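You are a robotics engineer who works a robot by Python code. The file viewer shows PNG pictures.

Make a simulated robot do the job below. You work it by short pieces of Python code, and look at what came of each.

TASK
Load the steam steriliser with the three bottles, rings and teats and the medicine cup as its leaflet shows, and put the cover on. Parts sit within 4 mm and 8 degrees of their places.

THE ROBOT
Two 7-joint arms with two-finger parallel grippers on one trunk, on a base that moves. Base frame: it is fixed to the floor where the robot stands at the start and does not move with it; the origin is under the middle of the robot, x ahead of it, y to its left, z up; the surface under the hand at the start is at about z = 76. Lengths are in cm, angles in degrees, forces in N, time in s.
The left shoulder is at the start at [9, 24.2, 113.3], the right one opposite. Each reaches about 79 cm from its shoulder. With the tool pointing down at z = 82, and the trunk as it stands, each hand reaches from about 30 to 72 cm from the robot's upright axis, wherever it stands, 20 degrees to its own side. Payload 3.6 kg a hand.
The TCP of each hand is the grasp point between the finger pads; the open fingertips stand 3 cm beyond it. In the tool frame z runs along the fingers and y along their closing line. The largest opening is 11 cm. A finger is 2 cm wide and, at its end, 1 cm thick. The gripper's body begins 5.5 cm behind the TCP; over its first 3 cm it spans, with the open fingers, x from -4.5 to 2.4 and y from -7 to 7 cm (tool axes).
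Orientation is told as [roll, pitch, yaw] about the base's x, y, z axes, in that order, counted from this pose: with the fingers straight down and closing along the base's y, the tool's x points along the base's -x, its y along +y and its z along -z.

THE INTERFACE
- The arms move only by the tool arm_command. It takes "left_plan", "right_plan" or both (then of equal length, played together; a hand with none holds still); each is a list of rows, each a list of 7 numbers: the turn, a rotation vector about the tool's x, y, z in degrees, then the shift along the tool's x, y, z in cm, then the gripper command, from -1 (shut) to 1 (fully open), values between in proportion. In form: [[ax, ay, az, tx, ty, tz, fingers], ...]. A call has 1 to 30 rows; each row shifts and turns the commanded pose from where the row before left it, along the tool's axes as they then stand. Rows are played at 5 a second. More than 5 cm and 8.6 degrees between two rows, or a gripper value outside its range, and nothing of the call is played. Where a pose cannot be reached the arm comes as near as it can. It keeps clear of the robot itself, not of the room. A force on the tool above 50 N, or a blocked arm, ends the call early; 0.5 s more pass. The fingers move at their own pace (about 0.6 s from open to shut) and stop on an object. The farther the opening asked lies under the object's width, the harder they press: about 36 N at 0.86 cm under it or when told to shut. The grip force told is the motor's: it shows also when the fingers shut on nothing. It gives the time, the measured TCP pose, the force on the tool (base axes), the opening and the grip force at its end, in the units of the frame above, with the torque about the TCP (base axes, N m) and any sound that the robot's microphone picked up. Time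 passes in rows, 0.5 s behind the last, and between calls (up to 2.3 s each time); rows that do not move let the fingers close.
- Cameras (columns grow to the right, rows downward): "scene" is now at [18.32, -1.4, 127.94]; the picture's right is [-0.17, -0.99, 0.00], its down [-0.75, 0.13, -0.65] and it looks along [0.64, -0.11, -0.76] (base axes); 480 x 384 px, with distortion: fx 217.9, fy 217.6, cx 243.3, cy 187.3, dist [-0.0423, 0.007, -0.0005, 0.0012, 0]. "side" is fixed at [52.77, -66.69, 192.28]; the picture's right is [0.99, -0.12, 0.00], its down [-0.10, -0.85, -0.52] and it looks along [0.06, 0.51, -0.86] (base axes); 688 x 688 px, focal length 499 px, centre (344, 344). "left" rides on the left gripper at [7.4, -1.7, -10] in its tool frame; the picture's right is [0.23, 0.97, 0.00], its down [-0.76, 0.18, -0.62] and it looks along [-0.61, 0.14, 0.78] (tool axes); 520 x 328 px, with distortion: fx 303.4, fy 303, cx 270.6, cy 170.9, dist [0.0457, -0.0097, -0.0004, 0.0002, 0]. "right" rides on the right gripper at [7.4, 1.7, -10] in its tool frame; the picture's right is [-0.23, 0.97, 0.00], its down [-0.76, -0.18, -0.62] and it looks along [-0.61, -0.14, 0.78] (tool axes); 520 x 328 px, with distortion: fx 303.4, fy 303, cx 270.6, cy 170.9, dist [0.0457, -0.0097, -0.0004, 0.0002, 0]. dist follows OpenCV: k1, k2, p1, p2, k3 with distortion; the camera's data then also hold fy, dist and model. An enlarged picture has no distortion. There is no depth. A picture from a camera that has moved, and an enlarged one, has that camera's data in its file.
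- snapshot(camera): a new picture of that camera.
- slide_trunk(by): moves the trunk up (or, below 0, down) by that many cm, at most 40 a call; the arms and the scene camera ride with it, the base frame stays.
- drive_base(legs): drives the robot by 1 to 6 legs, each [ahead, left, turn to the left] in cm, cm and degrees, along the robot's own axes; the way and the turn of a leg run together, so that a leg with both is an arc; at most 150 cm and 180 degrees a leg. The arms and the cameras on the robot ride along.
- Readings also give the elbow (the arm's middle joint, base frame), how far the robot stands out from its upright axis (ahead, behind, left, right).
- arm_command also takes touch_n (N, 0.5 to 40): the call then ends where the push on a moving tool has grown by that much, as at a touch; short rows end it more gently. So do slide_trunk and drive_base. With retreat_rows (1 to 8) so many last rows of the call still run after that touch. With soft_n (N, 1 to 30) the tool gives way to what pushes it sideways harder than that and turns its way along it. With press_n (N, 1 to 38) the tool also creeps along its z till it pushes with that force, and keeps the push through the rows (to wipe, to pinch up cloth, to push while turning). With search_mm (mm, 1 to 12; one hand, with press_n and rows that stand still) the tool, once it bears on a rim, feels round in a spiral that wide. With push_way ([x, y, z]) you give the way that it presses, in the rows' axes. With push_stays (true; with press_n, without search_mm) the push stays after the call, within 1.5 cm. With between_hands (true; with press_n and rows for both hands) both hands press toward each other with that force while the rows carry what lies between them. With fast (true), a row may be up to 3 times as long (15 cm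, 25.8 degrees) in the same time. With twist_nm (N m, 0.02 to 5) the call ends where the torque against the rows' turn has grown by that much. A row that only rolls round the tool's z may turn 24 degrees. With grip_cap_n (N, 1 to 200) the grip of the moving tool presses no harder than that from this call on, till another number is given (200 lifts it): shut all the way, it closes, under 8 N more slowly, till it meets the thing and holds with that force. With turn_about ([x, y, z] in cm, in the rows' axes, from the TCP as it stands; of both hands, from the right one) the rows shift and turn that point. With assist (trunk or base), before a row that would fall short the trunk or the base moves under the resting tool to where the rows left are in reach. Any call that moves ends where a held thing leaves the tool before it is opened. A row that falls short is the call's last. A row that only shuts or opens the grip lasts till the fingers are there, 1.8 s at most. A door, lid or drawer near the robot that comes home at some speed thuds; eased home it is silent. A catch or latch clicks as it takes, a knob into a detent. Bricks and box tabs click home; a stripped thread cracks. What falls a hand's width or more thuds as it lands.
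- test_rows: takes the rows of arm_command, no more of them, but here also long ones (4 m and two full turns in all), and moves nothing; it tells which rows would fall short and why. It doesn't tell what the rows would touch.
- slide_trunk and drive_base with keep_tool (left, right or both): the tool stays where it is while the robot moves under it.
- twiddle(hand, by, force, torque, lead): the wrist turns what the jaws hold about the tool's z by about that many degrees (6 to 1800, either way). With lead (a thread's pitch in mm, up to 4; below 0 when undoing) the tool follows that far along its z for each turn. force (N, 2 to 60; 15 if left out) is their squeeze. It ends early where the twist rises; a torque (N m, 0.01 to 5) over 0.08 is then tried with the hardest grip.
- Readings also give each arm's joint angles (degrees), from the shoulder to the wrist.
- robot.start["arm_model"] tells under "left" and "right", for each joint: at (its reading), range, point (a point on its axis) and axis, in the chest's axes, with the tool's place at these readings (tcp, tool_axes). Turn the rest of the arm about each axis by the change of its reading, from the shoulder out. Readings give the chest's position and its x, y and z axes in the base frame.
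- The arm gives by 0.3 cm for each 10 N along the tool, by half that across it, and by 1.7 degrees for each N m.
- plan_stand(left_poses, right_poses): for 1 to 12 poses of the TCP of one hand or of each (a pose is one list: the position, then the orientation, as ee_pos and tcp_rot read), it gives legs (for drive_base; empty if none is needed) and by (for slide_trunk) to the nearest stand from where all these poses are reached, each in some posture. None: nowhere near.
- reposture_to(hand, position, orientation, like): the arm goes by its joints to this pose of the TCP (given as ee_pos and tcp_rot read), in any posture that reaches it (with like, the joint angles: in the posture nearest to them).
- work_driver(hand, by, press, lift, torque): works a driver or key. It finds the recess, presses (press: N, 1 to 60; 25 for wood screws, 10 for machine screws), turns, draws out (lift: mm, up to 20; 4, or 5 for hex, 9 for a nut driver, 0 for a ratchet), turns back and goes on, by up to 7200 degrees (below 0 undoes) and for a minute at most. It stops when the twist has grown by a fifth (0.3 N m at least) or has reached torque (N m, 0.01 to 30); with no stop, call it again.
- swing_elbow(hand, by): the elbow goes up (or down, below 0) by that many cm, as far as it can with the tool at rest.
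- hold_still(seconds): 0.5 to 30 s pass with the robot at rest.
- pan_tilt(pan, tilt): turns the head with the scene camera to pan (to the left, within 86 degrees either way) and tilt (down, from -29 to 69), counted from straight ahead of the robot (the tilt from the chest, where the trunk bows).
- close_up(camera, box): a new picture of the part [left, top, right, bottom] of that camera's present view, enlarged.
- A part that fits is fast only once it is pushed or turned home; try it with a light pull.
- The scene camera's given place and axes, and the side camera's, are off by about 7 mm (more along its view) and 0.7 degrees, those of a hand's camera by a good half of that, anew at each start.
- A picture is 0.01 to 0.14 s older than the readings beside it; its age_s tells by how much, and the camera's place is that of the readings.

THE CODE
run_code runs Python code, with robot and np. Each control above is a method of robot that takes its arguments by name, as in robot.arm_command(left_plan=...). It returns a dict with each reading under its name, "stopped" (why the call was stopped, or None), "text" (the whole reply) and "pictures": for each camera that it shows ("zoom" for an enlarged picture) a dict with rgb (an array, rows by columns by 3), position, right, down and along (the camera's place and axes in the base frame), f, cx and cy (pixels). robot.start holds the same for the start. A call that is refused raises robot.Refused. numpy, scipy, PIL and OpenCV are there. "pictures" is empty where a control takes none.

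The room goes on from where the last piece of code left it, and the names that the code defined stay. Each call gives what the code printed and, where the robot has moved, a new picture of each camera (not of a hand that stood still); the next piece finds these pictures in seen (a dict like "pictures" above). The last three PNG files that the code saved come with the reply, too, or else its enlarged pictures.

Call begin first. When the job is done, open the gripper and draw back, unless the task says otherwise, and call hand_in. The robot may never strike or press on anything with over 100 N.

Request:
begin()

```text
The code runs in /workdir/runs/start0.
t: 0.0
left_ee_pos: [33.54, 28.15, 104.28]
left_tcp_rot: [0.0, 0.0, 0.0]
left_ft_force: [-0.8, 1.1, 0.5]
left_ft_torque: [0.02, 0.0, 0.0]
left_width: 11.02
left_gripper_force: 0.0
left_joint angles: [102.2, 71.8, -66.5, 138.6, 158.4, -133.7, 119.0]
left_elbow: [21.3, 52.98, 114.82]
right_ee_pos: [41.03, -4.5, 110.73]
right_tcp_rot: [0.0, 0.1, 0.0]
right_ft_force: [0.6, 0.0, -0.4]
right_ft_torque: [0.06, -0.03, -0.01]
right_width: 10.98
right_gripper_force: 0.0
right_joint angles: [132.4, 21.2, -94.3, 105.7, -95.0, 108.5, -131.6]
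right_elbow: [35.23, -32.92, 128.79]
trunk travel left (down, up): [-25.0, 51.3]
robot x, y, heading: [0.06, -0.11, 0.1]
stands out: [46.9, 27.0, 59.7, 38.3]
chest position: [7.12, -0.04, 113.74]
chest axes: [[0.9805, 0.0, -0.1964], [0.0, 1.0, -0.0001], [0.1964, 0.0001, 0.9805]]
head pan, tilt: [-9.8, 49.4]
at 0 s; pictures: scene, right, left, side
```

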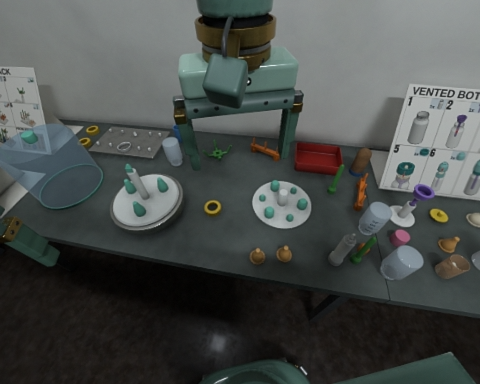

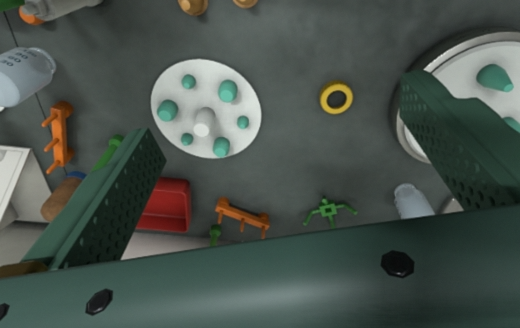

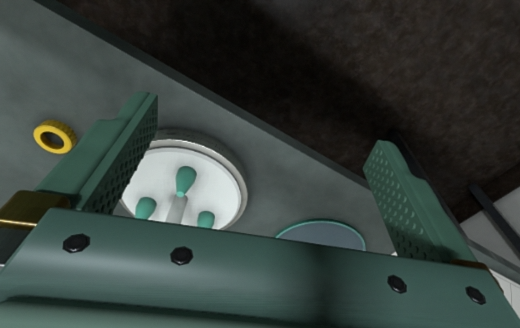

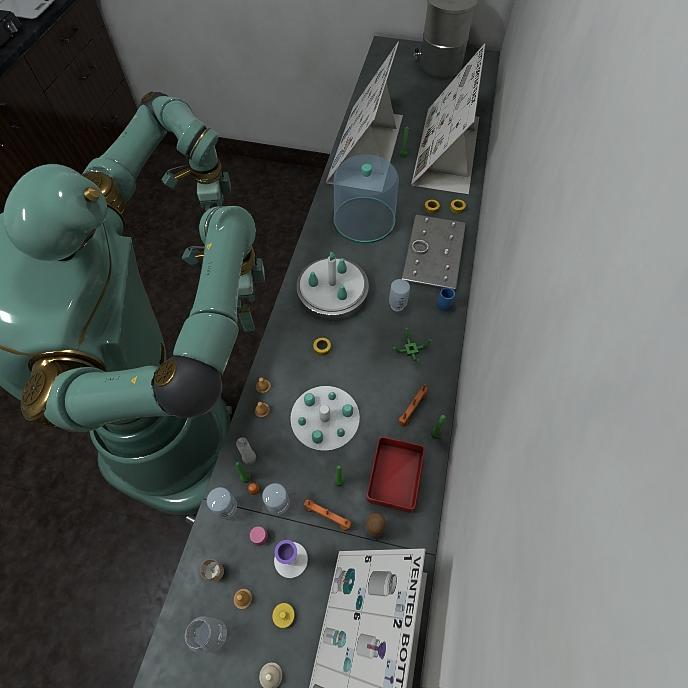

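```python
from PIL import Image
import cv2, os
def save(p,name):
    Image.fromarray(np.asarray(p['rgb']).astype(np.uint8)).save(name)
def zoom(cam,box,name=None):
    r=robot.close_up(camera=cam,box=box)
    p=r['pictures']['zoom']
    if name: save(p,name)
    return p
print(robot.start.keys())
print(robot.start['pictures']['side'].keys())
z1=zoom('side',[310,20,510,220],'z1.png')
z2=zoom('side',[280,180,490,390],'z2.png')
z3=zoom('side',[180,360,460,640],'z3.png')
print(z1['rgb'].shape)
```

```text
dict_keys(['stopped', 'text', 't', 'left_ee_pos', 'left_tcp_rot', 'left_ft_force', 'left_ft_torque', 'left_width', 'left_gripper_force', 'left_joint angles', 'left_elbow', 'right_ee_pos', 'right_tcp_rot', 'right_ft_force', 'right_ft_torque', 'right_width', 'right_gripper_force', 'right_joint angles', 'right_elbow', 'trunk travel left (down, up)', 'robot x, y, heading', 'stands out', 'chest position', 'chest axes', 'head pan, tilt', 'pictures', 'arm_model'])
dict_keys(['position', 'right', 'down', 'along', 'f', 'cx', 'cy', 'age_s', 'rgb'])
(688, 688, 3)
at 0 s; pictures: z1.png, z2.png, z3.png
```

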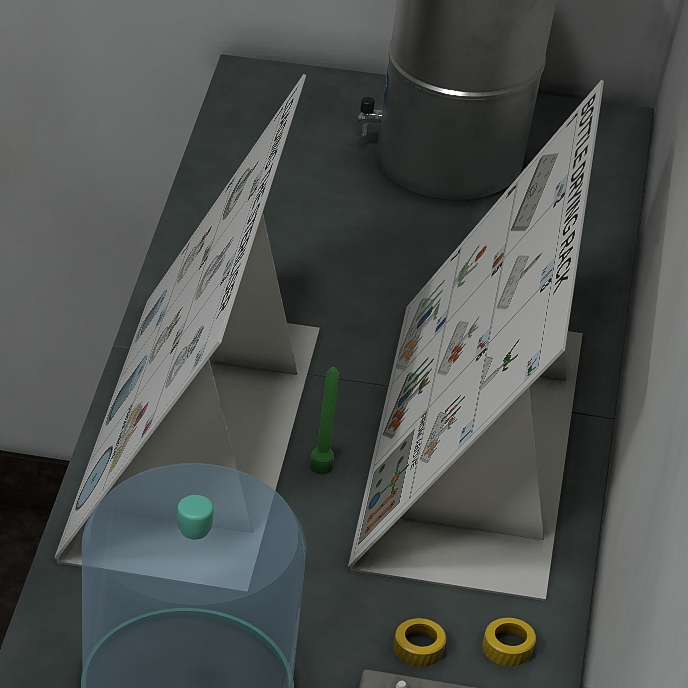

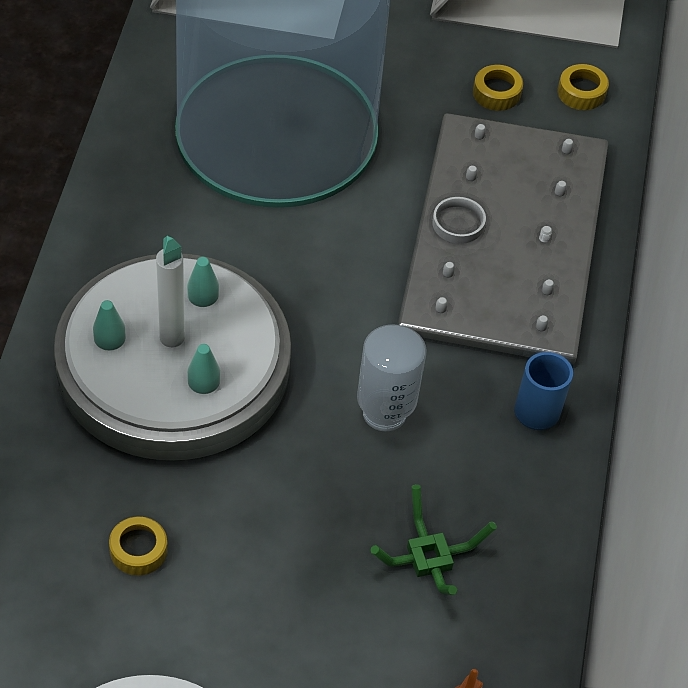

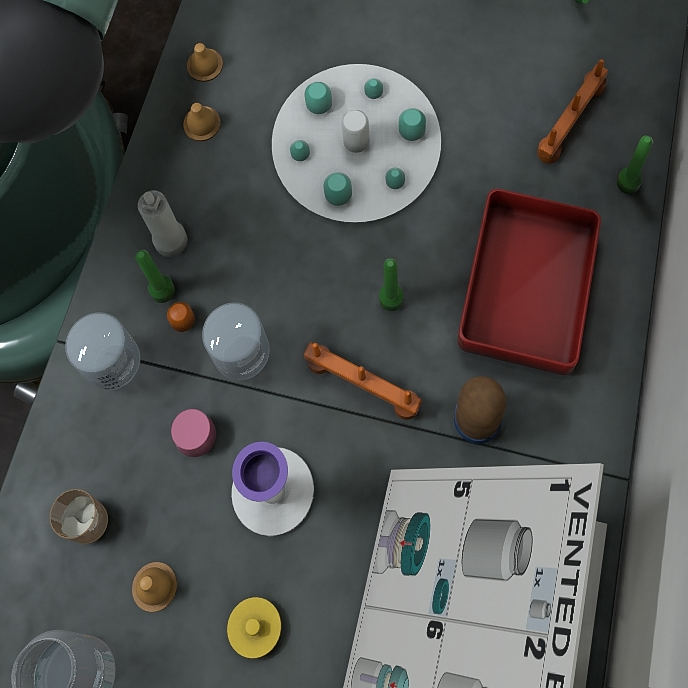

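```python
r=robot.pan_tilt(pan=50,tilt=30)
print(r['text'])
```

```text
t: 1.7
left_ee_pos: [33.54, 28.15, 104.28]
left_tcp_rot: [0.0, 0.0, 0.0]
left_ft_force: [0.0, -0.1, 0.1]
left_ft_torque: [-0.01, -0.01, 0.04]
left_width: 11.02
left_gripper_force: 0.2
left_joint angles: [102.2, 71.8, -66.5, 138.6, 158.4, -133.7, 119.0]
left_elbow: [21.3, 52.98, 114.82]
right_ee_pos: [41.03, -4.5, 110.73]
right_tcp_rot: [0.0, 0.1, 0.0]
right_ft_force: [-0.2, 0.3, -0.3]
right_ft_torque: [-0.02, 0.04, 0.01]
right_width: 10.98
right_gripper_force: 0.0
right_joint angles: [132.4, 21.2, -94.3, 105.7, -95.0, 108.5, -131.6]
right_elbow: [35.23, -32.92, 128.79]
trunk travel left (down, up): [-25.0, 51.3]
robot x, y, heading: [0.06, -0.11, 0.1]
stands out: [46.9, 27.0, 59.7, 38.3]
chest position: [7.12, -0.03, 113.74]
chest axes: [[0.9805, 0.0, -0.1964], [0.0, 1.0, -0.0001], [0.1964, 0.0001, 0.9805]]
head pan, tilt: [50.0, 29.9]
at 2 s; pictures: scene, side
```

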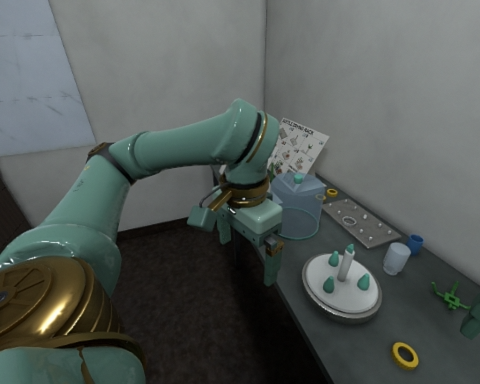

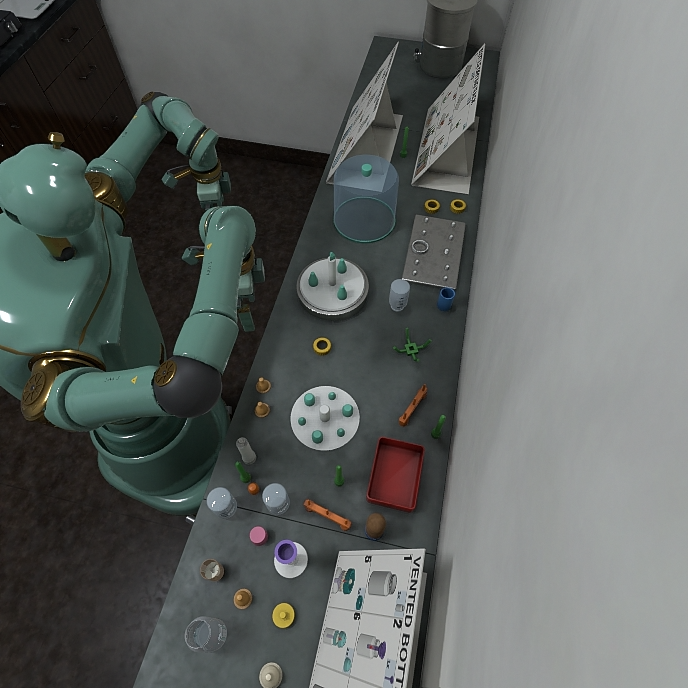

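```python
from scipy.spatial.transform import Rotation as Rot
np.set_printoptions(precision=2,suppress=True)
def ray(p,u,v):
    fx=p['f']; fy=p.get('fy',fx)
    if p.get('dist') is not None and np.any(np.array(p['dist'])!=0):
        K=np.array([[fx,0,p['cx']],[0,fy,p['cy']],[0,0,1.]])
        x,y=cv2.undistortPoints(np.array([[[u,v]]],float),K,np.array(p['dist'],float))[0,0]
    else:
        x,y=(u-p['cx'])/fx,(v-p['cy'])/fy
    d=np.array(p['along'])+x*np.array(p['right'])+y*np.array(p['down'])
    return np.array(p['position'],float),d/np.linalg.norm(d)
def onz(p,u,v,z=76):
    o,d=ray(p,u,v); return o+d*(z-o[2])/d[2]
def proj(p,P):
    P=np.atleast_2d(np.array(P,float))-np.array(p['position'])
    R=np.array([p['right'],p['down'],p['along']],float)
    Q=P@R.T
    x,y=Q[:,0]/Q[:,2],Q[:,1]/Q[:,2]
    if p.get('dist') is not None:
        k1,k2,p1,p2,k3=p['dist']; r2=x*x+y*y
        s=1+k1*r2+k2*r2**2+k3*r2**3
        x,y=x*s+2*p1*x*y+p2*(r2+2*x*x), y*s+p1*(r2+2*y*y)+2*p2*x*y
    return np.c_[p['f']*x+p['cx'],p.get('fy',p['f'])*y+p['cy']]
def tri(obs):
    A=np.zeros((3,3));b=np.zeros(3);rs=[]
    for p,u,v in obs:
        o,d=ray(p,u,v);M=np.eye(3)-np.outer(d,d);A+=M;b+=M@o;rs.append((o,M))
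    X=np.linalg.solve(A,b)
    return X,[round(float(np.linalg.norm(M@(X-o))),2) for o,M in rs]
S=robot.start['pictures']['side']; C0=robot.start['pictures']['scene']
for k,v in S.items():
    if k!='rgb':print(k,v)
for k,v in C0.items():
    if k!='rgb':print(k,v)
pts={'edge far':(376,36),'edge seam':(204,499),'edge near':(135,686),'back far':(499,52),'back near':(432,560),
'base':(333,290),'cover':(365,222),'ring1':(322,347),'ring2':(432,206),'ring3':(458,206),'tray':(325,418),'teat1':(263,386),'teat2':(262,410),
'bottle1':(397,306),'bottle2':(227,511),'bottle3':(279,507),'leaf corner':(328,183),'leaf corner2':(389,190),'leaf far':(403,115),'pink':(258,537),'teat3':(243,599),'bluecup':(445,303),'cupbrown':(213,571)}
for k,(u,v) in pts.items(): print(k,onz(S,u,v))
print(robot.start['arm_model'])
```

```text
position [ 52.77 -66.69 192.28]
right [ 0.99 -0.12  0.  ]
down [-0.1  -0.85 -0.52]
along [ 0.06  0.51 -0.86]
f 498.7
cx 344.0
cy 344.0
age_s 0.092
position [ 18.32  -1.4  127.94]
right [-0.17 -0.99  0.  ]
down [-0.75  0.13 -0.65]
along [ 0.64 -0.11 -0.76]
f 217.9
cx 243.3
cy 187.3
fy 217.6
dist [-0.04  0.01 -0.    0.    0.  ]
model radial
age_s 0.095
edge far [ 93.7  156.24  76.  ]
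edge seam [ 24.34 -34.41  76.  ]
edge near [ 11.99 -68.6   76.  ]
back far [143.19 137.63  76.  ]
back near [ 73.52 -53.4   76.  ]
base [60.21 21.57 76.  ]
cover [73.31 47.32 76.  ]
ring1 [55.15  2.72 76.  ]
ring2 [96.06 51.79 76.  ]
ring3 [104.5   50.77  76.  ]
tray [ 53.88 -17.93  76.  ]
teat1 [38.83 -7.15 76.  ]
teat2 [ 38.33 -13.87  76.  ]
bottle1 [77.73 13.7  76.  ]
bottle2 [ 29.58 -37.74  76.  ]
bottle3 [ 41.32 -38.27  76.  ]
leaf corner [63.44 66.71 76.  ]
leaf corner2 [83.36 60.88 76.  ]
leaf far [ 95.33 100.27  76.  ]
pink [ 36.37 -44.18  76.  ]
teat3 [ 32.89 -56.06  76.  ]
bluecup [91.56 13.09 76.  ]
cupbrown [ 26.61 -49.92  76.  ]
{'left': {'at': [102.17, 71.84, -66.49, 138.55, 158.37, -133.73, 118.95], 'range': [[-66.0, 170.0], [-23.0, 147.0], [-147.0, 147.0], [2.0, 144.0], [-164.0, 164.0], [-164.0, 164.0], [-172.0, 172.0]], 'point': [[1.94, 17.35, 0.02], [1.94, 24.16, 0.02], [4.79, 33.05, 0.64], [13.68, 52.97, 3.75], [18.52, 45.87, 8.18], [23.99, 28.22, 14.65], [25.08, 28.21, 9.26]], 'axis': [[0.0, -1.0, -0.0001], [-0.2112, -0.0001, 0.9774], [-0.3046, -0.9502, -0.066], [0.5642, -0.1242, -0.8162], [-0.2796, 0.9014, -0.3305], [-0.842, 0.4185, 0.3404], [-0.1973, 0.0007, 0.9803]], 'slides': [False, False, False, False, False, False, False], 'tcp': [27.74, 28.2, -3.97], 'tool_axes': [[-0.9803, -0.0014, -0.1973], [-0.0012, 1.0, -0.001], [0.1973, -0.0007, -0.9803]]}, 'right': {'at': [132.39, 21.22, -94.29, 105.67, -94.99, 108.5, -131.64], 'range': [[-66.0, 170.0], [-23.0, 147.0], [-147.0, 147.0], [2.0, 144.0], [-164.0, 164.0], [-164.0, 164.0], [-172.0, 172.0]], 'point': [[1.94, -17.38, 0.02], [1.94, -24.19, 0.01], [8.38, -27.57, 5.9], [24.33, -32.77, 20.18], [27.61, -23.9, 22.2], [29.95, -4.46, 22.42], [31.02, -4.46, 17.03]], 'axis': [[0.0, -1.0, -0.0001], [0.6745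, 0.0001, -0.7382], [0.6882, -0.362, 0.6288], [-0.6526, 0.0697, 0.7544], [0.1192, 0.9928, 0.0114], [-0.5367, 0.5753, -0.6172], [0.1959, 0.0001, -0.9806]], 'slides': [False, False, False, False, False, False, False], 'tcp': [33.67, -4.46, 3.79], 'tool_axes': [[-0.9806, -0.0001, -0.1959], [-0.0002, 1.0, 0.0001], [0.1959, 0.0001, -0.9806]]}}
at 2 s; pictures: none, as the robot has not moved
```

```python
R0=np.diag([-1.,1.,-1.])
ST={'r':r}
def rpy2R(rpy): return Rot.from_euler('xyz',rpy,degrees=True).as_matrix()@R0
def R2rpy(R): return Rot.from_matrix(R@R0.T).as_euler('xyz',degrees=True)
GR={'left':1.0,'right':1.0}
def upd(r):
    if 'left_ee_pos' in r: ST['r']=r
    return r
def pose(h):
    r=ST['r']; return np.array(r[h+'_ee_pos'],float), rpy2R(r[h+'_tcp_rot'])
def brief(r=None,hs=('left','right')):
    r=r or ST['r']
    print('t',r['t'],'stopped:',r['stopped'],'base',r.get('robot x, y, heading'))
    for h in hs:
        print(' ',h,r[h+'_ee_pos'],r[h+'_tcp_rot'],'F',r[h+'_ft_force'],'T',r[h+'_ft_torque'],'w',r[h+'_width'],'g',r[h+'_gripper_force'],'q',r[h+'_joint angles'])
    for l in r['text'].split('\n'):
        k=l.split(':')[0]
        if not (k.startswith('left_') or k.startswith('right_') or k in ('t','trunk travel left (down, up)','robot x, y, heading','stands out','chest position','chest axes','head pan, tilt')): 
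            if l.strip(): print('  >>',l)
def mkrows(p0,Ra,p1,Rb,g,step=4.0,astep=7.5,n=None):
    rv=Rot.from_matrix(Ra.T@Rb).as_rotvec()
    d=np.linalg.norm(p1-p0); a=np.degrees(np.linalg.norm(rv))
    if n is None: n=max(1,int(np.ceil(d/step-1e-9)),int(np.ceil(a/astep-1e-9)))
    rows=[]
    for i in range(n):
        Ri=Ra@Rot.from_rotvec(rv*i/n).as_matrix()
        t=Ri.T@((p1-p0)/n)
        rows.append([float(x) for x in list(np.degrees(rv/n))+list(t)+[g]])
    return rows
def play(h,rows,**kw):
    r=None
    for i in range(0,len(rows),30):
        r=upd(robot.arm_command(**{h+'_plan':rows[i:i+30]},**kw))
        if r['stopped']: break
    return r
def move(h,p=None,R=None,g=None,step=4.0,astep=7.5,quiet=False,**kw):
    p0,Ra=pose(h)
    p=p0 if p is None else np.array(p,float)
    if R is None: R=Ra
    elif np.array(R).shape==(3,): R=rpy2R(R)
    if g is not None: GR[h]=g
    r=play(h,mkrows(p0,Ra,p,R,GR[h],step,astep),**kw)
    if not quiet: brief(r,(h,))
    return r
def test(h,p,R):
    p0,Ra=pose(h)
    if np.array(R).shape==(3,): R=rpy2R(R)
    rows=mkrows(p0,Ra,np.array(p,float),R,GR[h])
    if len(rows)>30: rows=mkrows(p0,Ra,np.array(p,float),R,GR[h],n=30)
    return robot.test_rows(**{h+'_plan':rows})['text']
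print(S['right'],S['down'],S['along'])
r=upd(robot.slide_trunk(by=8)); brief()
print(test('right',[32,-30,118],[0,0,0]))
move('right',[32,-30,118],[0,0,0])
```

```text
[ 0.99 -0.12  0.  ] [-0.1  -0.85 -0.52] [ 0.06  0.51 -0.86]
t 3.2 stopped: None base [0.06, -0.11, 0.1]
  left [33.59, 28.28, 112.16] [-0.3, -0.1, 0.1] F [0.0, -0.5, -0.2] T [0.0, 0.01, 0.01] w 11.02 g 0.0 q [110.6, 70.3, -82.4, 133.4, 152.2, -126.2, 109.7]
  right [41.01, -4.51, 118.53] [0.0, -0.2, 0.1] F [0.1, -0.4, -0.2] T [0.01, 0.01, -0.03] w 10.98 g 0.0 q [128.9, 20.1, -97.4, 100.7, -94.7, 107.5, -136.1]
every row is in reach
t 5.7 stopped: None base [0.06, -0.11, 0.1]
  right [31.78, -29.9, 118.24] [0.2, 0.1, 0.0] F [0.6, 0.4, 0.0] T [-0.01, 0.0, -0.01] w 10.98 g 0.0 q [144.9, 71.4, -107.4, 130.1, -105.4, 127.3, -165.8]
  >> right joints allow a turn about the tool's z of: [340.0, 0.0]
at 6 s; pictures: scene, right, left, side
```

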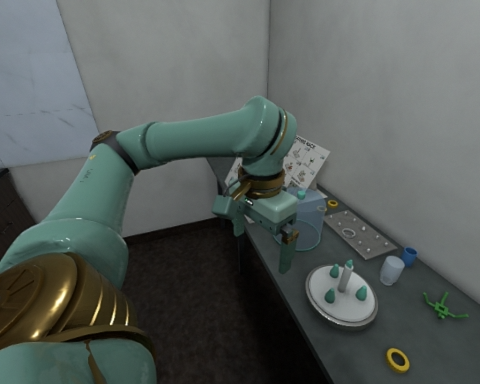

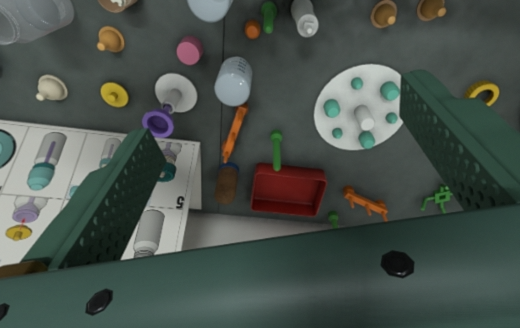

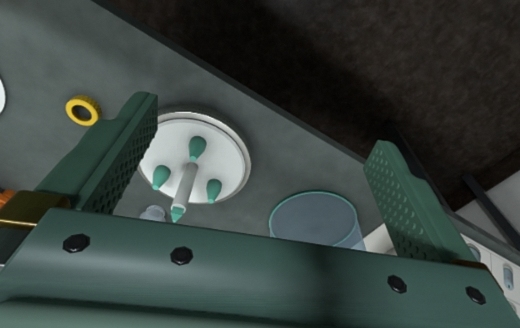

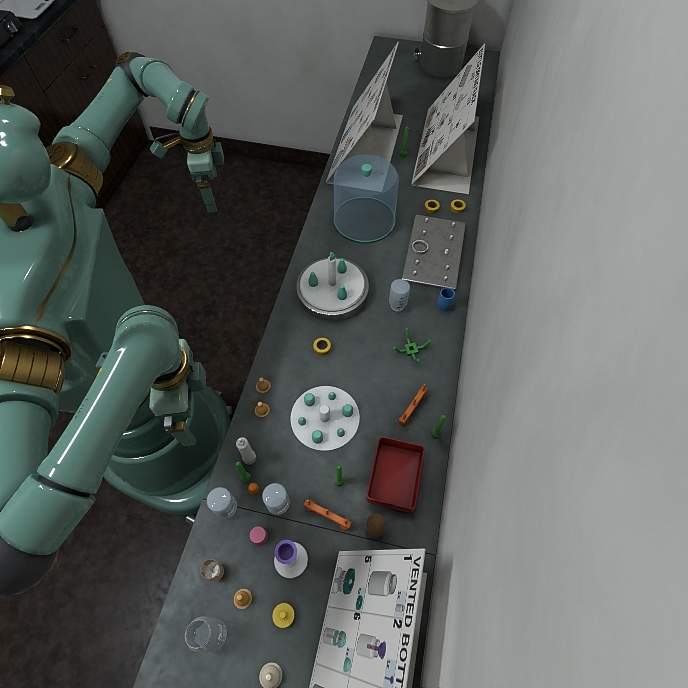

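```python
np.set_printoptions(precision=4,suppress=True)
print(S['right'],S['down'],S['along'],S['position'])
np.set_printoptions(precision=2,suppress=True)
r=upd(robot.drive_base(legs=[[-8,3,0],[0,0,-20],[0,85,0]])); brief()
r=upd(robot.pan_tilt(pan=8,tilt=38))
```

```text
[ 0.9928 -0.12    0.    ] [-0.1027 -0.8501 -0.5165] [ 0.062   0.5128 -0.8563] [ 52.77 -66.69 192.28]
t 12.7 stopped: None base [21.37, 81.99, -19.3]
  left [61.85, 97.62, 112.35] [-0.1, 0.2, -19.6] F [-0.4, -0.8, 0.0] T [0.02, -0.03, -0.01] w 11.02 g 0.1 q [110.8, 70.2, -82.5, 133.3, 152.5, -126.6, 110.1]
  right [40.76, 43.31, 118.33] [0.2, 0.2, -19.6] F [-0.3, 0.3, 0.2] T [0.01, 0.02, 0.02] w 10.98 g 0.0 q [144.9, 71.3, -107.4, 130.0, -105.5, 127.4, -165.8]
at 14 s; pictures: scene, right, left, side
```

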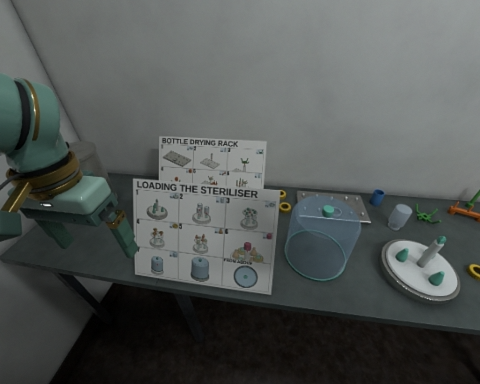

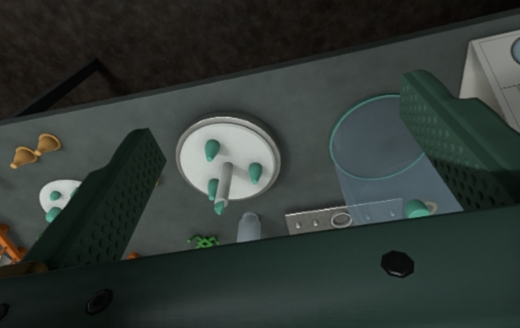

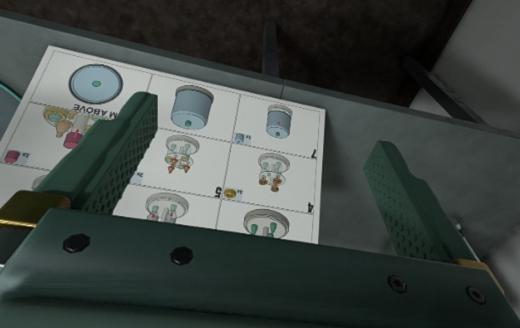

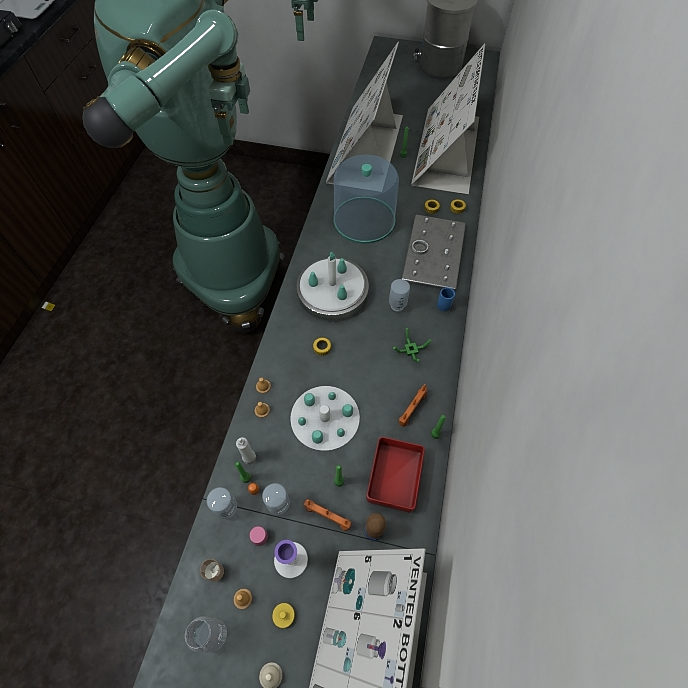

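```python
z=zoom('scene',[125,172,290,300],'z1.png'); print(z['rgb'].shape)
z=zoom('scene',[132,190,207,250],'z2.png')
z=zoom('scene',[205,192,280,252],'z3.png')
```

```text
(384, 480, 3)
at 14 s; pictures: z1.png, z2.png, z3.png
```

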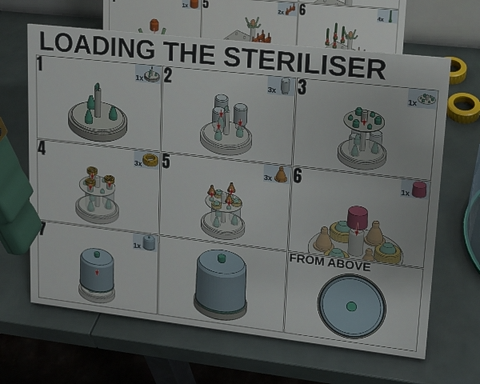

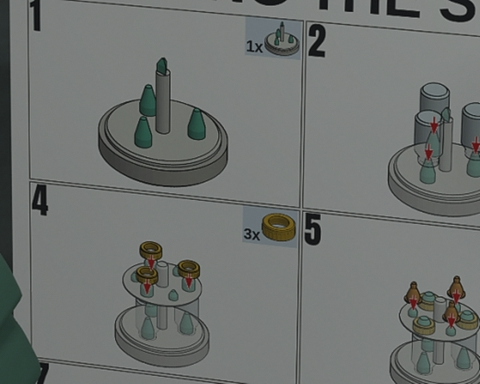

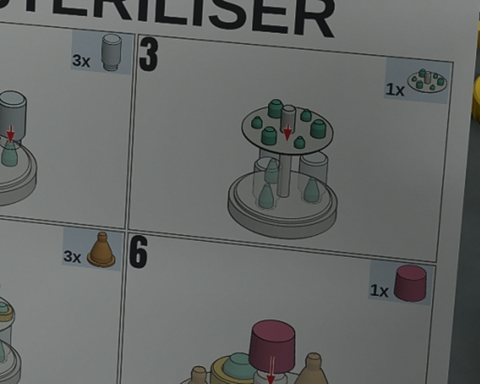

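```python
HD=-19.5
def rel(h,a=0,b=0,z=0):
    p,R=pose(h); c,s=np.cos(np.radians(HD)),np.sin(np.radians(HD))
    return p+np.array([a*c-b*s,a*s+b*c,z])
tp=rel('left',-2,-16,-3)
print(tp,test('left',tp,[0,-28,-19.5]))
r=move('left',tp,[0,-28,-19.5])
```

```text
[ 54.63  83.24 109.34] left hand would fall short: row 3, 4, 5 (row 3: joint 4 at its end (1 is at the shoulder); short by 3.0 cm and 5.0 degrees; the last pose is in reach with the trunk moved by -15.0 cm; with assist the robot looks for a place from which the rows are in reach)
t 15.2 stopped: None base [21.36, 81.98, -19.3]
  left [59.05, 91.61, 111.05] [0.2, -11.7, -19.7] F [-0.1, 0.5, -0.3] T [-0.01, -0.01, 0.02] w 11.02 g 0.2 q [109.8, 60.0, -81.6, 143.9, 137.0, -117.0, 123.5]
  >> left hand out of reach, approached as far as the arm can: row 3 (row 3: joint 4 at its end (1 is at the shoulder); short by 3.0 cm and 5.0 degrees)
  >> left joints allow a turn about the tool's z of: [330.0, -80.0]
at 15 s; pictures: scene, left, side
```

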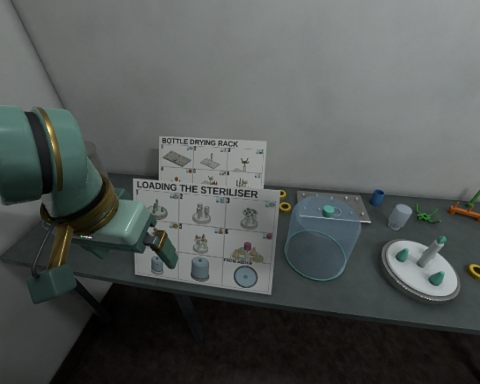

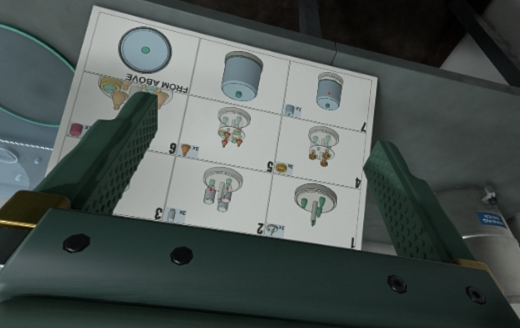

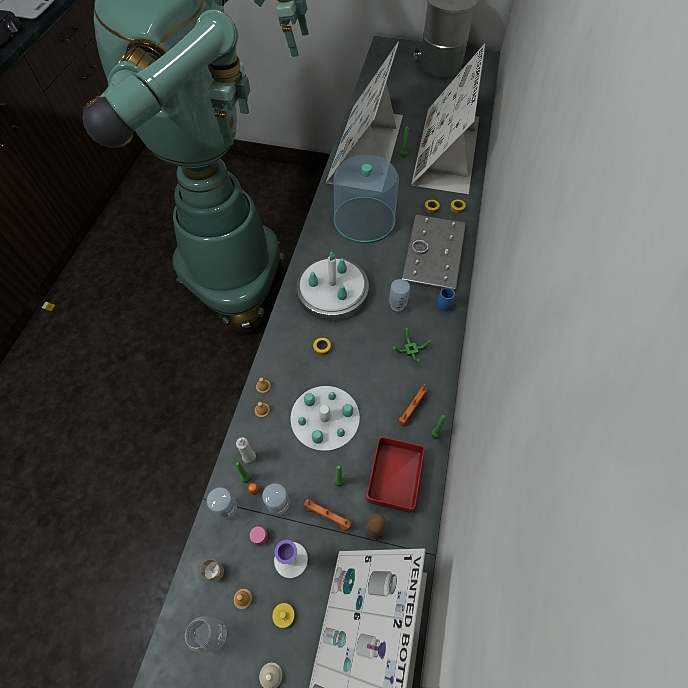

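```python
def zz(cam,cx,cy,w,gain=1.0,rot=False):
    H,W={'scene':(384,480),'side':(688,688),'left':(328,520),'right':(328,520)}[cam]
    h=w*H/W
    l=min(max(cx-w/2,0),W-w); t=min(max(cy-h/2,0),H-h)
    p=robot.close_up(camera=cam,box=[int(round(l)),int(round(t)),int(round(l+w)),int(round(t+h))])['pictures']['zoom']
    return p
def img(p,gain=1.0,rot=False):
    a=np.clip(np.asarray(p['rgb']).astype(float)*gain,0,255).astype(np.uint8)
    return a[::-1,::-1] if rot else a
def sheet(ims,name,cols=2,scale=1):
    h=max(i.shape[0] for i in ims);w=max(i.shape[1] for i in ims)
    rows=(len(ims)+cols-1)//cols
    A=np.zeros((rows*h,cols*w,3),np.uint8)
    for k,i in enumerate(ims): A[(k//cols)*h:(k//cols)*h+i.shape[0],(k%cols)*w:(k%cols)*w+i.shape[1]]=i
    im=Image.fromarray(A)
    if scale!=1: im=im.resize((int(im.width*scale),int(im.height*scale)),Image.LANCZOS)
    im.save(name)
ps=[zz('left',*a) for a in [(305,208,100),(212,192,105),(315,150,95),(222,132,100),(318,92,100),(235,75,100)]]
sheet([img(p,1.3,True) for p in ps],'z1.png',scale=1.3)
ps=[zz('scene',*a) for a in [(252,214,52),(250,250,56),(247,274,52)]]
sheet([img(p,1.6) for p in ps],'z2.png',scale=1.3)
```

```text
at 15 s; pictures: z1.png, z2.png
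```

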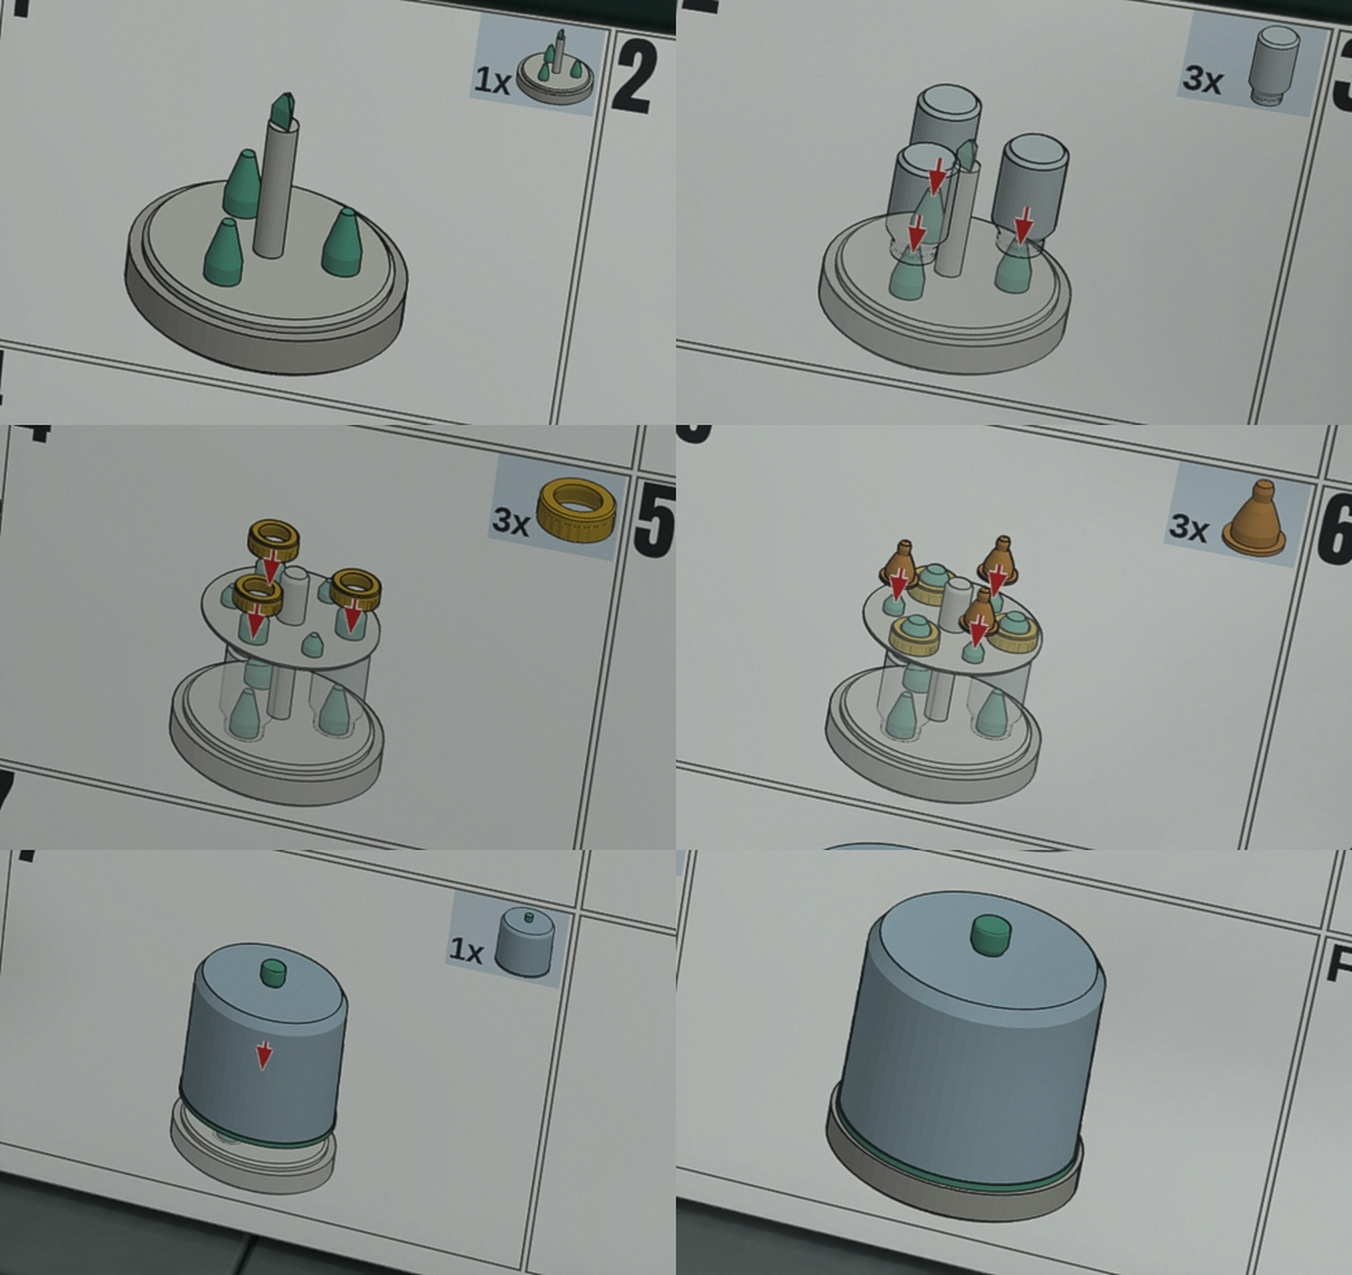

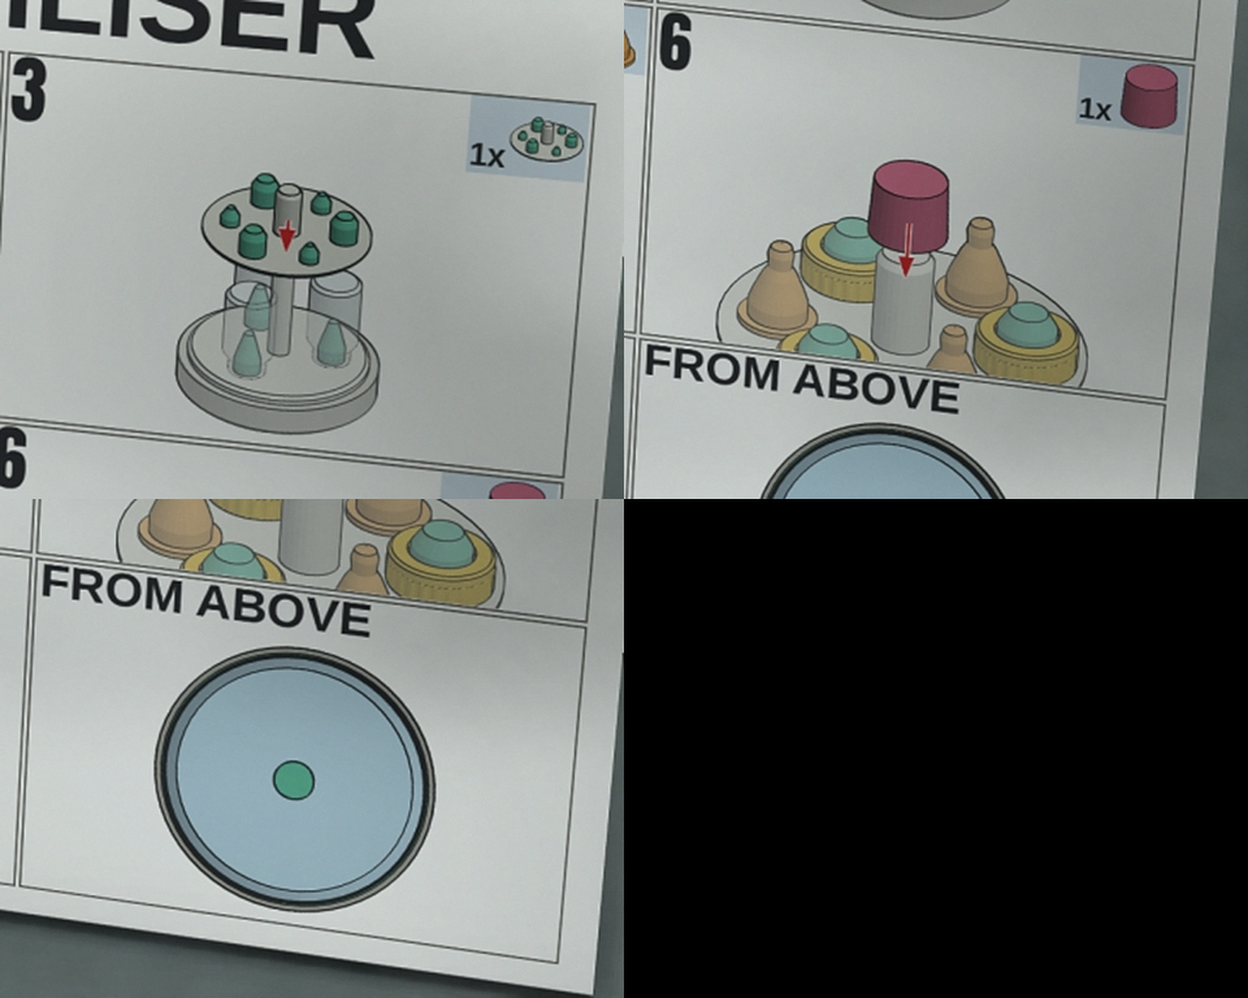

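```python
import time,datetime
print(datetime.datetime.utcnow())
TH=np.radians(-20)
EA=np.array([np.cos(TH),np.sin(TH),0]); EB=np.array([-np.sin(TH),np.cos(TH),0])
def W(a,b,z): return a*EA+b*EB+np.array([0,0,z])
def AB(P): P=np.array(P,float); return np.array([P@EA,P@EB,P[2]])
def safe(h,p,R,**kw):
    t=test(h,p,R)
    if not t.startswith('every row'):
        print('NOT MOVED:',t); raise RuntimeError('unreachable')
    return move(h,p,R,**kw)
def robotAB():
    x,y,hd=ST['r']['robot x, y, heading']; return AB([x,y,0])[:2],hd
print(robotAB(),AB(pose('left')[0]),AB(pose('right')[0]))
for tp in ([16,128,113],[20,122,113],[24,116,113]):
    print(tp,test('left',W(*tp),[0,0,-20]))
safe('left',W(22,120,114),[0,0,-20])
r=upd(robot.pan_tilt(pan=-15,tilt=40))
C1=r['pictures']['scene']
z=zz('scene',205,195,80); save(z,'z1.png')
```

```text
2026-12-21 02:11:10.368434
(array([-7.97, 84.34]), -19.3) [ 24.16 106.28 111.05] [ 23.31  54.64 118.43]
[16, 128, 113] left hand would fall short: row 1, 2 (row 1: joint 4 at its end (1 is at the shoulder); short by 3.0 cm and 1.0 degrees; another posture of the arm reaches the last pose; with assist the robot looks for a place from which the rows are in reach)
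[20, 122, 113] every row is in reach
[24, 116, 113] every row is in reach
t 16.5 stopped: None base [21.36, 81.97, -19.4]
  left [61.51, 105.32, 113.95] [-0.7, 0.1, -20.2] F [0.0, -0.3, 0.0] T [0.02, 0.04, -0.03] w 11.02 g 0.0 q [114.2, 85.2, -81.0, 133.4, 161.6, -136.7, 102.5]
  >> left joints allow a turn about the tool's z of: [280.0, -70.0]
Traceback (most recent call last):
  File "code9", line 20, in <module>
    C1=r['pictures']['scene']
       ~~~~~~~~~~~~~^^^^^^^^^
KeyError: 'scene'
at 18 s; pictures: scene, left, side
```

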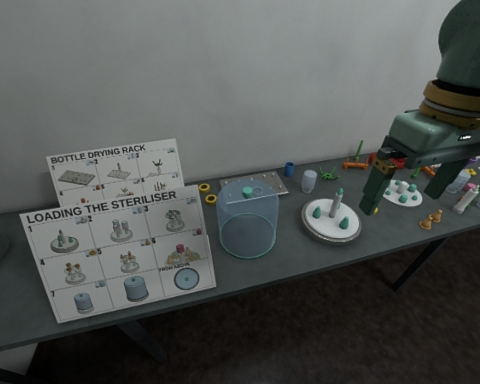

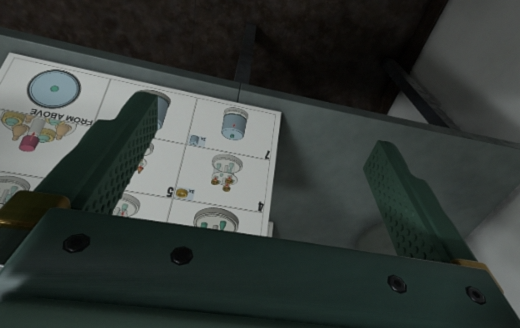

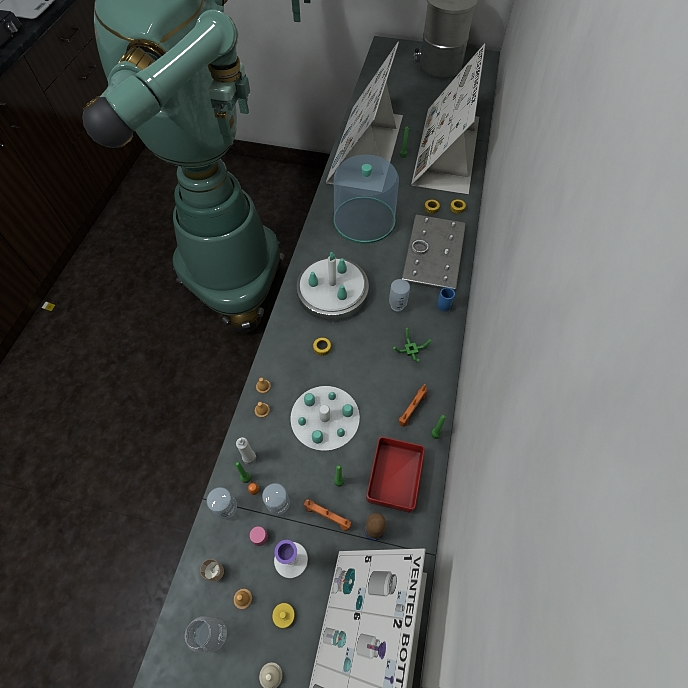

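```python
C1=seen['scene']
def snap(c): return robot.snapshot(camera=c)['pictures'][c]
for k,a,b in [('cover knob',(247,190),(367,168)),('post top',(339,189),(331,254)),('leaf top right',(196,186),(375,125)),('leaf2 top right',(175,139),(480,123)),
  ('leaf2 bottom right',(188,205),(412,184)),('leaf bottom right',(216,287),(327,182)),('ring2',(211,198),(432,204)),('ring3',(204,187),(458,204)),('bottle1 top',(311,174),(400,286))]:
    X,e=tri([(C1,*a),(S,*b)]); print(k,AB(X),e)
r=upd(robot.drive_base(legs=[[0,-95,0]])); brief()
print(robotAB())
r=upd(robot.pan_tilt(pan=-5,tilt=48))
```

```text
cover knob [52.45 69.47 97.  ] [0.1, 0.1]
post top [49.55 39.82 93.08] [0.32, 0.32]
leaf top right [ 51.98  83.14 101.42] [0.17, 0.17]
leaf2 top right [ 81.04  88.61 101.91] [0.81, 0.81]
leaf2 bottom right [65.65 86.66 80.94] [1.58, 1.58]
leaf bottom right [36.59 82.75 77.52] [0.37, 0.37]
ring2 [72.19 78.96 78.73] [0.41, 0.41]
ring3 [80.24 80.92 78.49] [0.54, 0.54]
bottle1 top [68.14 38.7  85.92] [0.28, 0.28]
t 23.7 stopped: None base [-10.55, -7.42, -19.0]
  left [29.75, 15.97, 113.89] [-0.2, 0.3, -19.5] F [-0.1, -0.4, 0.0] T [0.0, 0.0, 0.0] w 11.02 g 0.0 q [114.2, 85.0, -81.1, 133.5, 161.6, -136.9, 103.0]
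  right [9.52, -46.08, 118.39] [0.2, 0.2, -19.0] F [0.8, 0.6, -0.4] T [-0.02, 0.01, 0.0] w 10.98 g 0.0 q [144.9, 71.4, -107.4, 130.0, -105.4, 127.4, -165.8]
(array([ -7.38, -10.58]), -19.0)
at 25 s; pictures: scene, right, left, side
```

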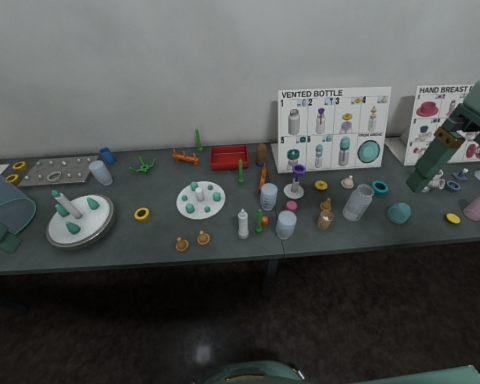

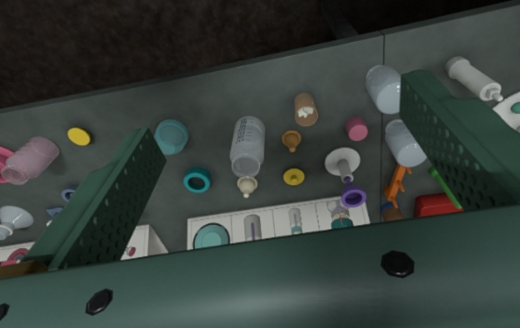

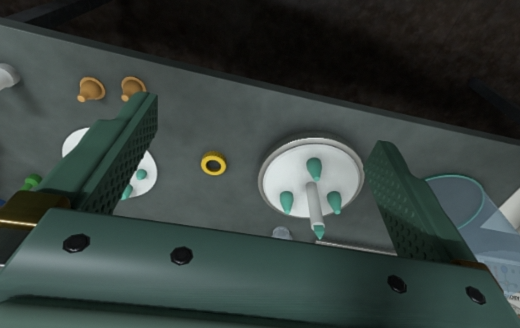

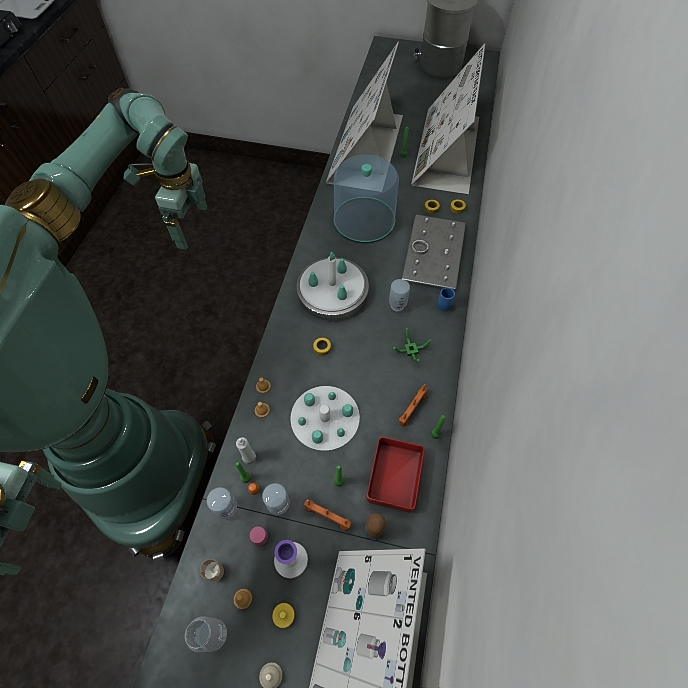

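```python
C2=seen['scene']
ps=[zz('scene',*a) for a in [(275,205,90),(335,205,90),(198,222,90),(425,200,110)]]
sheet([img(p,1.3) for p in ps],'z1.png',scale=1.3)
ps=[zz('side',*a) for a in [(255,500,115),(250,580,115),(290,405,130),(333,285,115)]]
sheet([img(p,1.3) for p in ps],'z2.png')
```

```text
at 25 s; pictures: z1.png, z2.png
```

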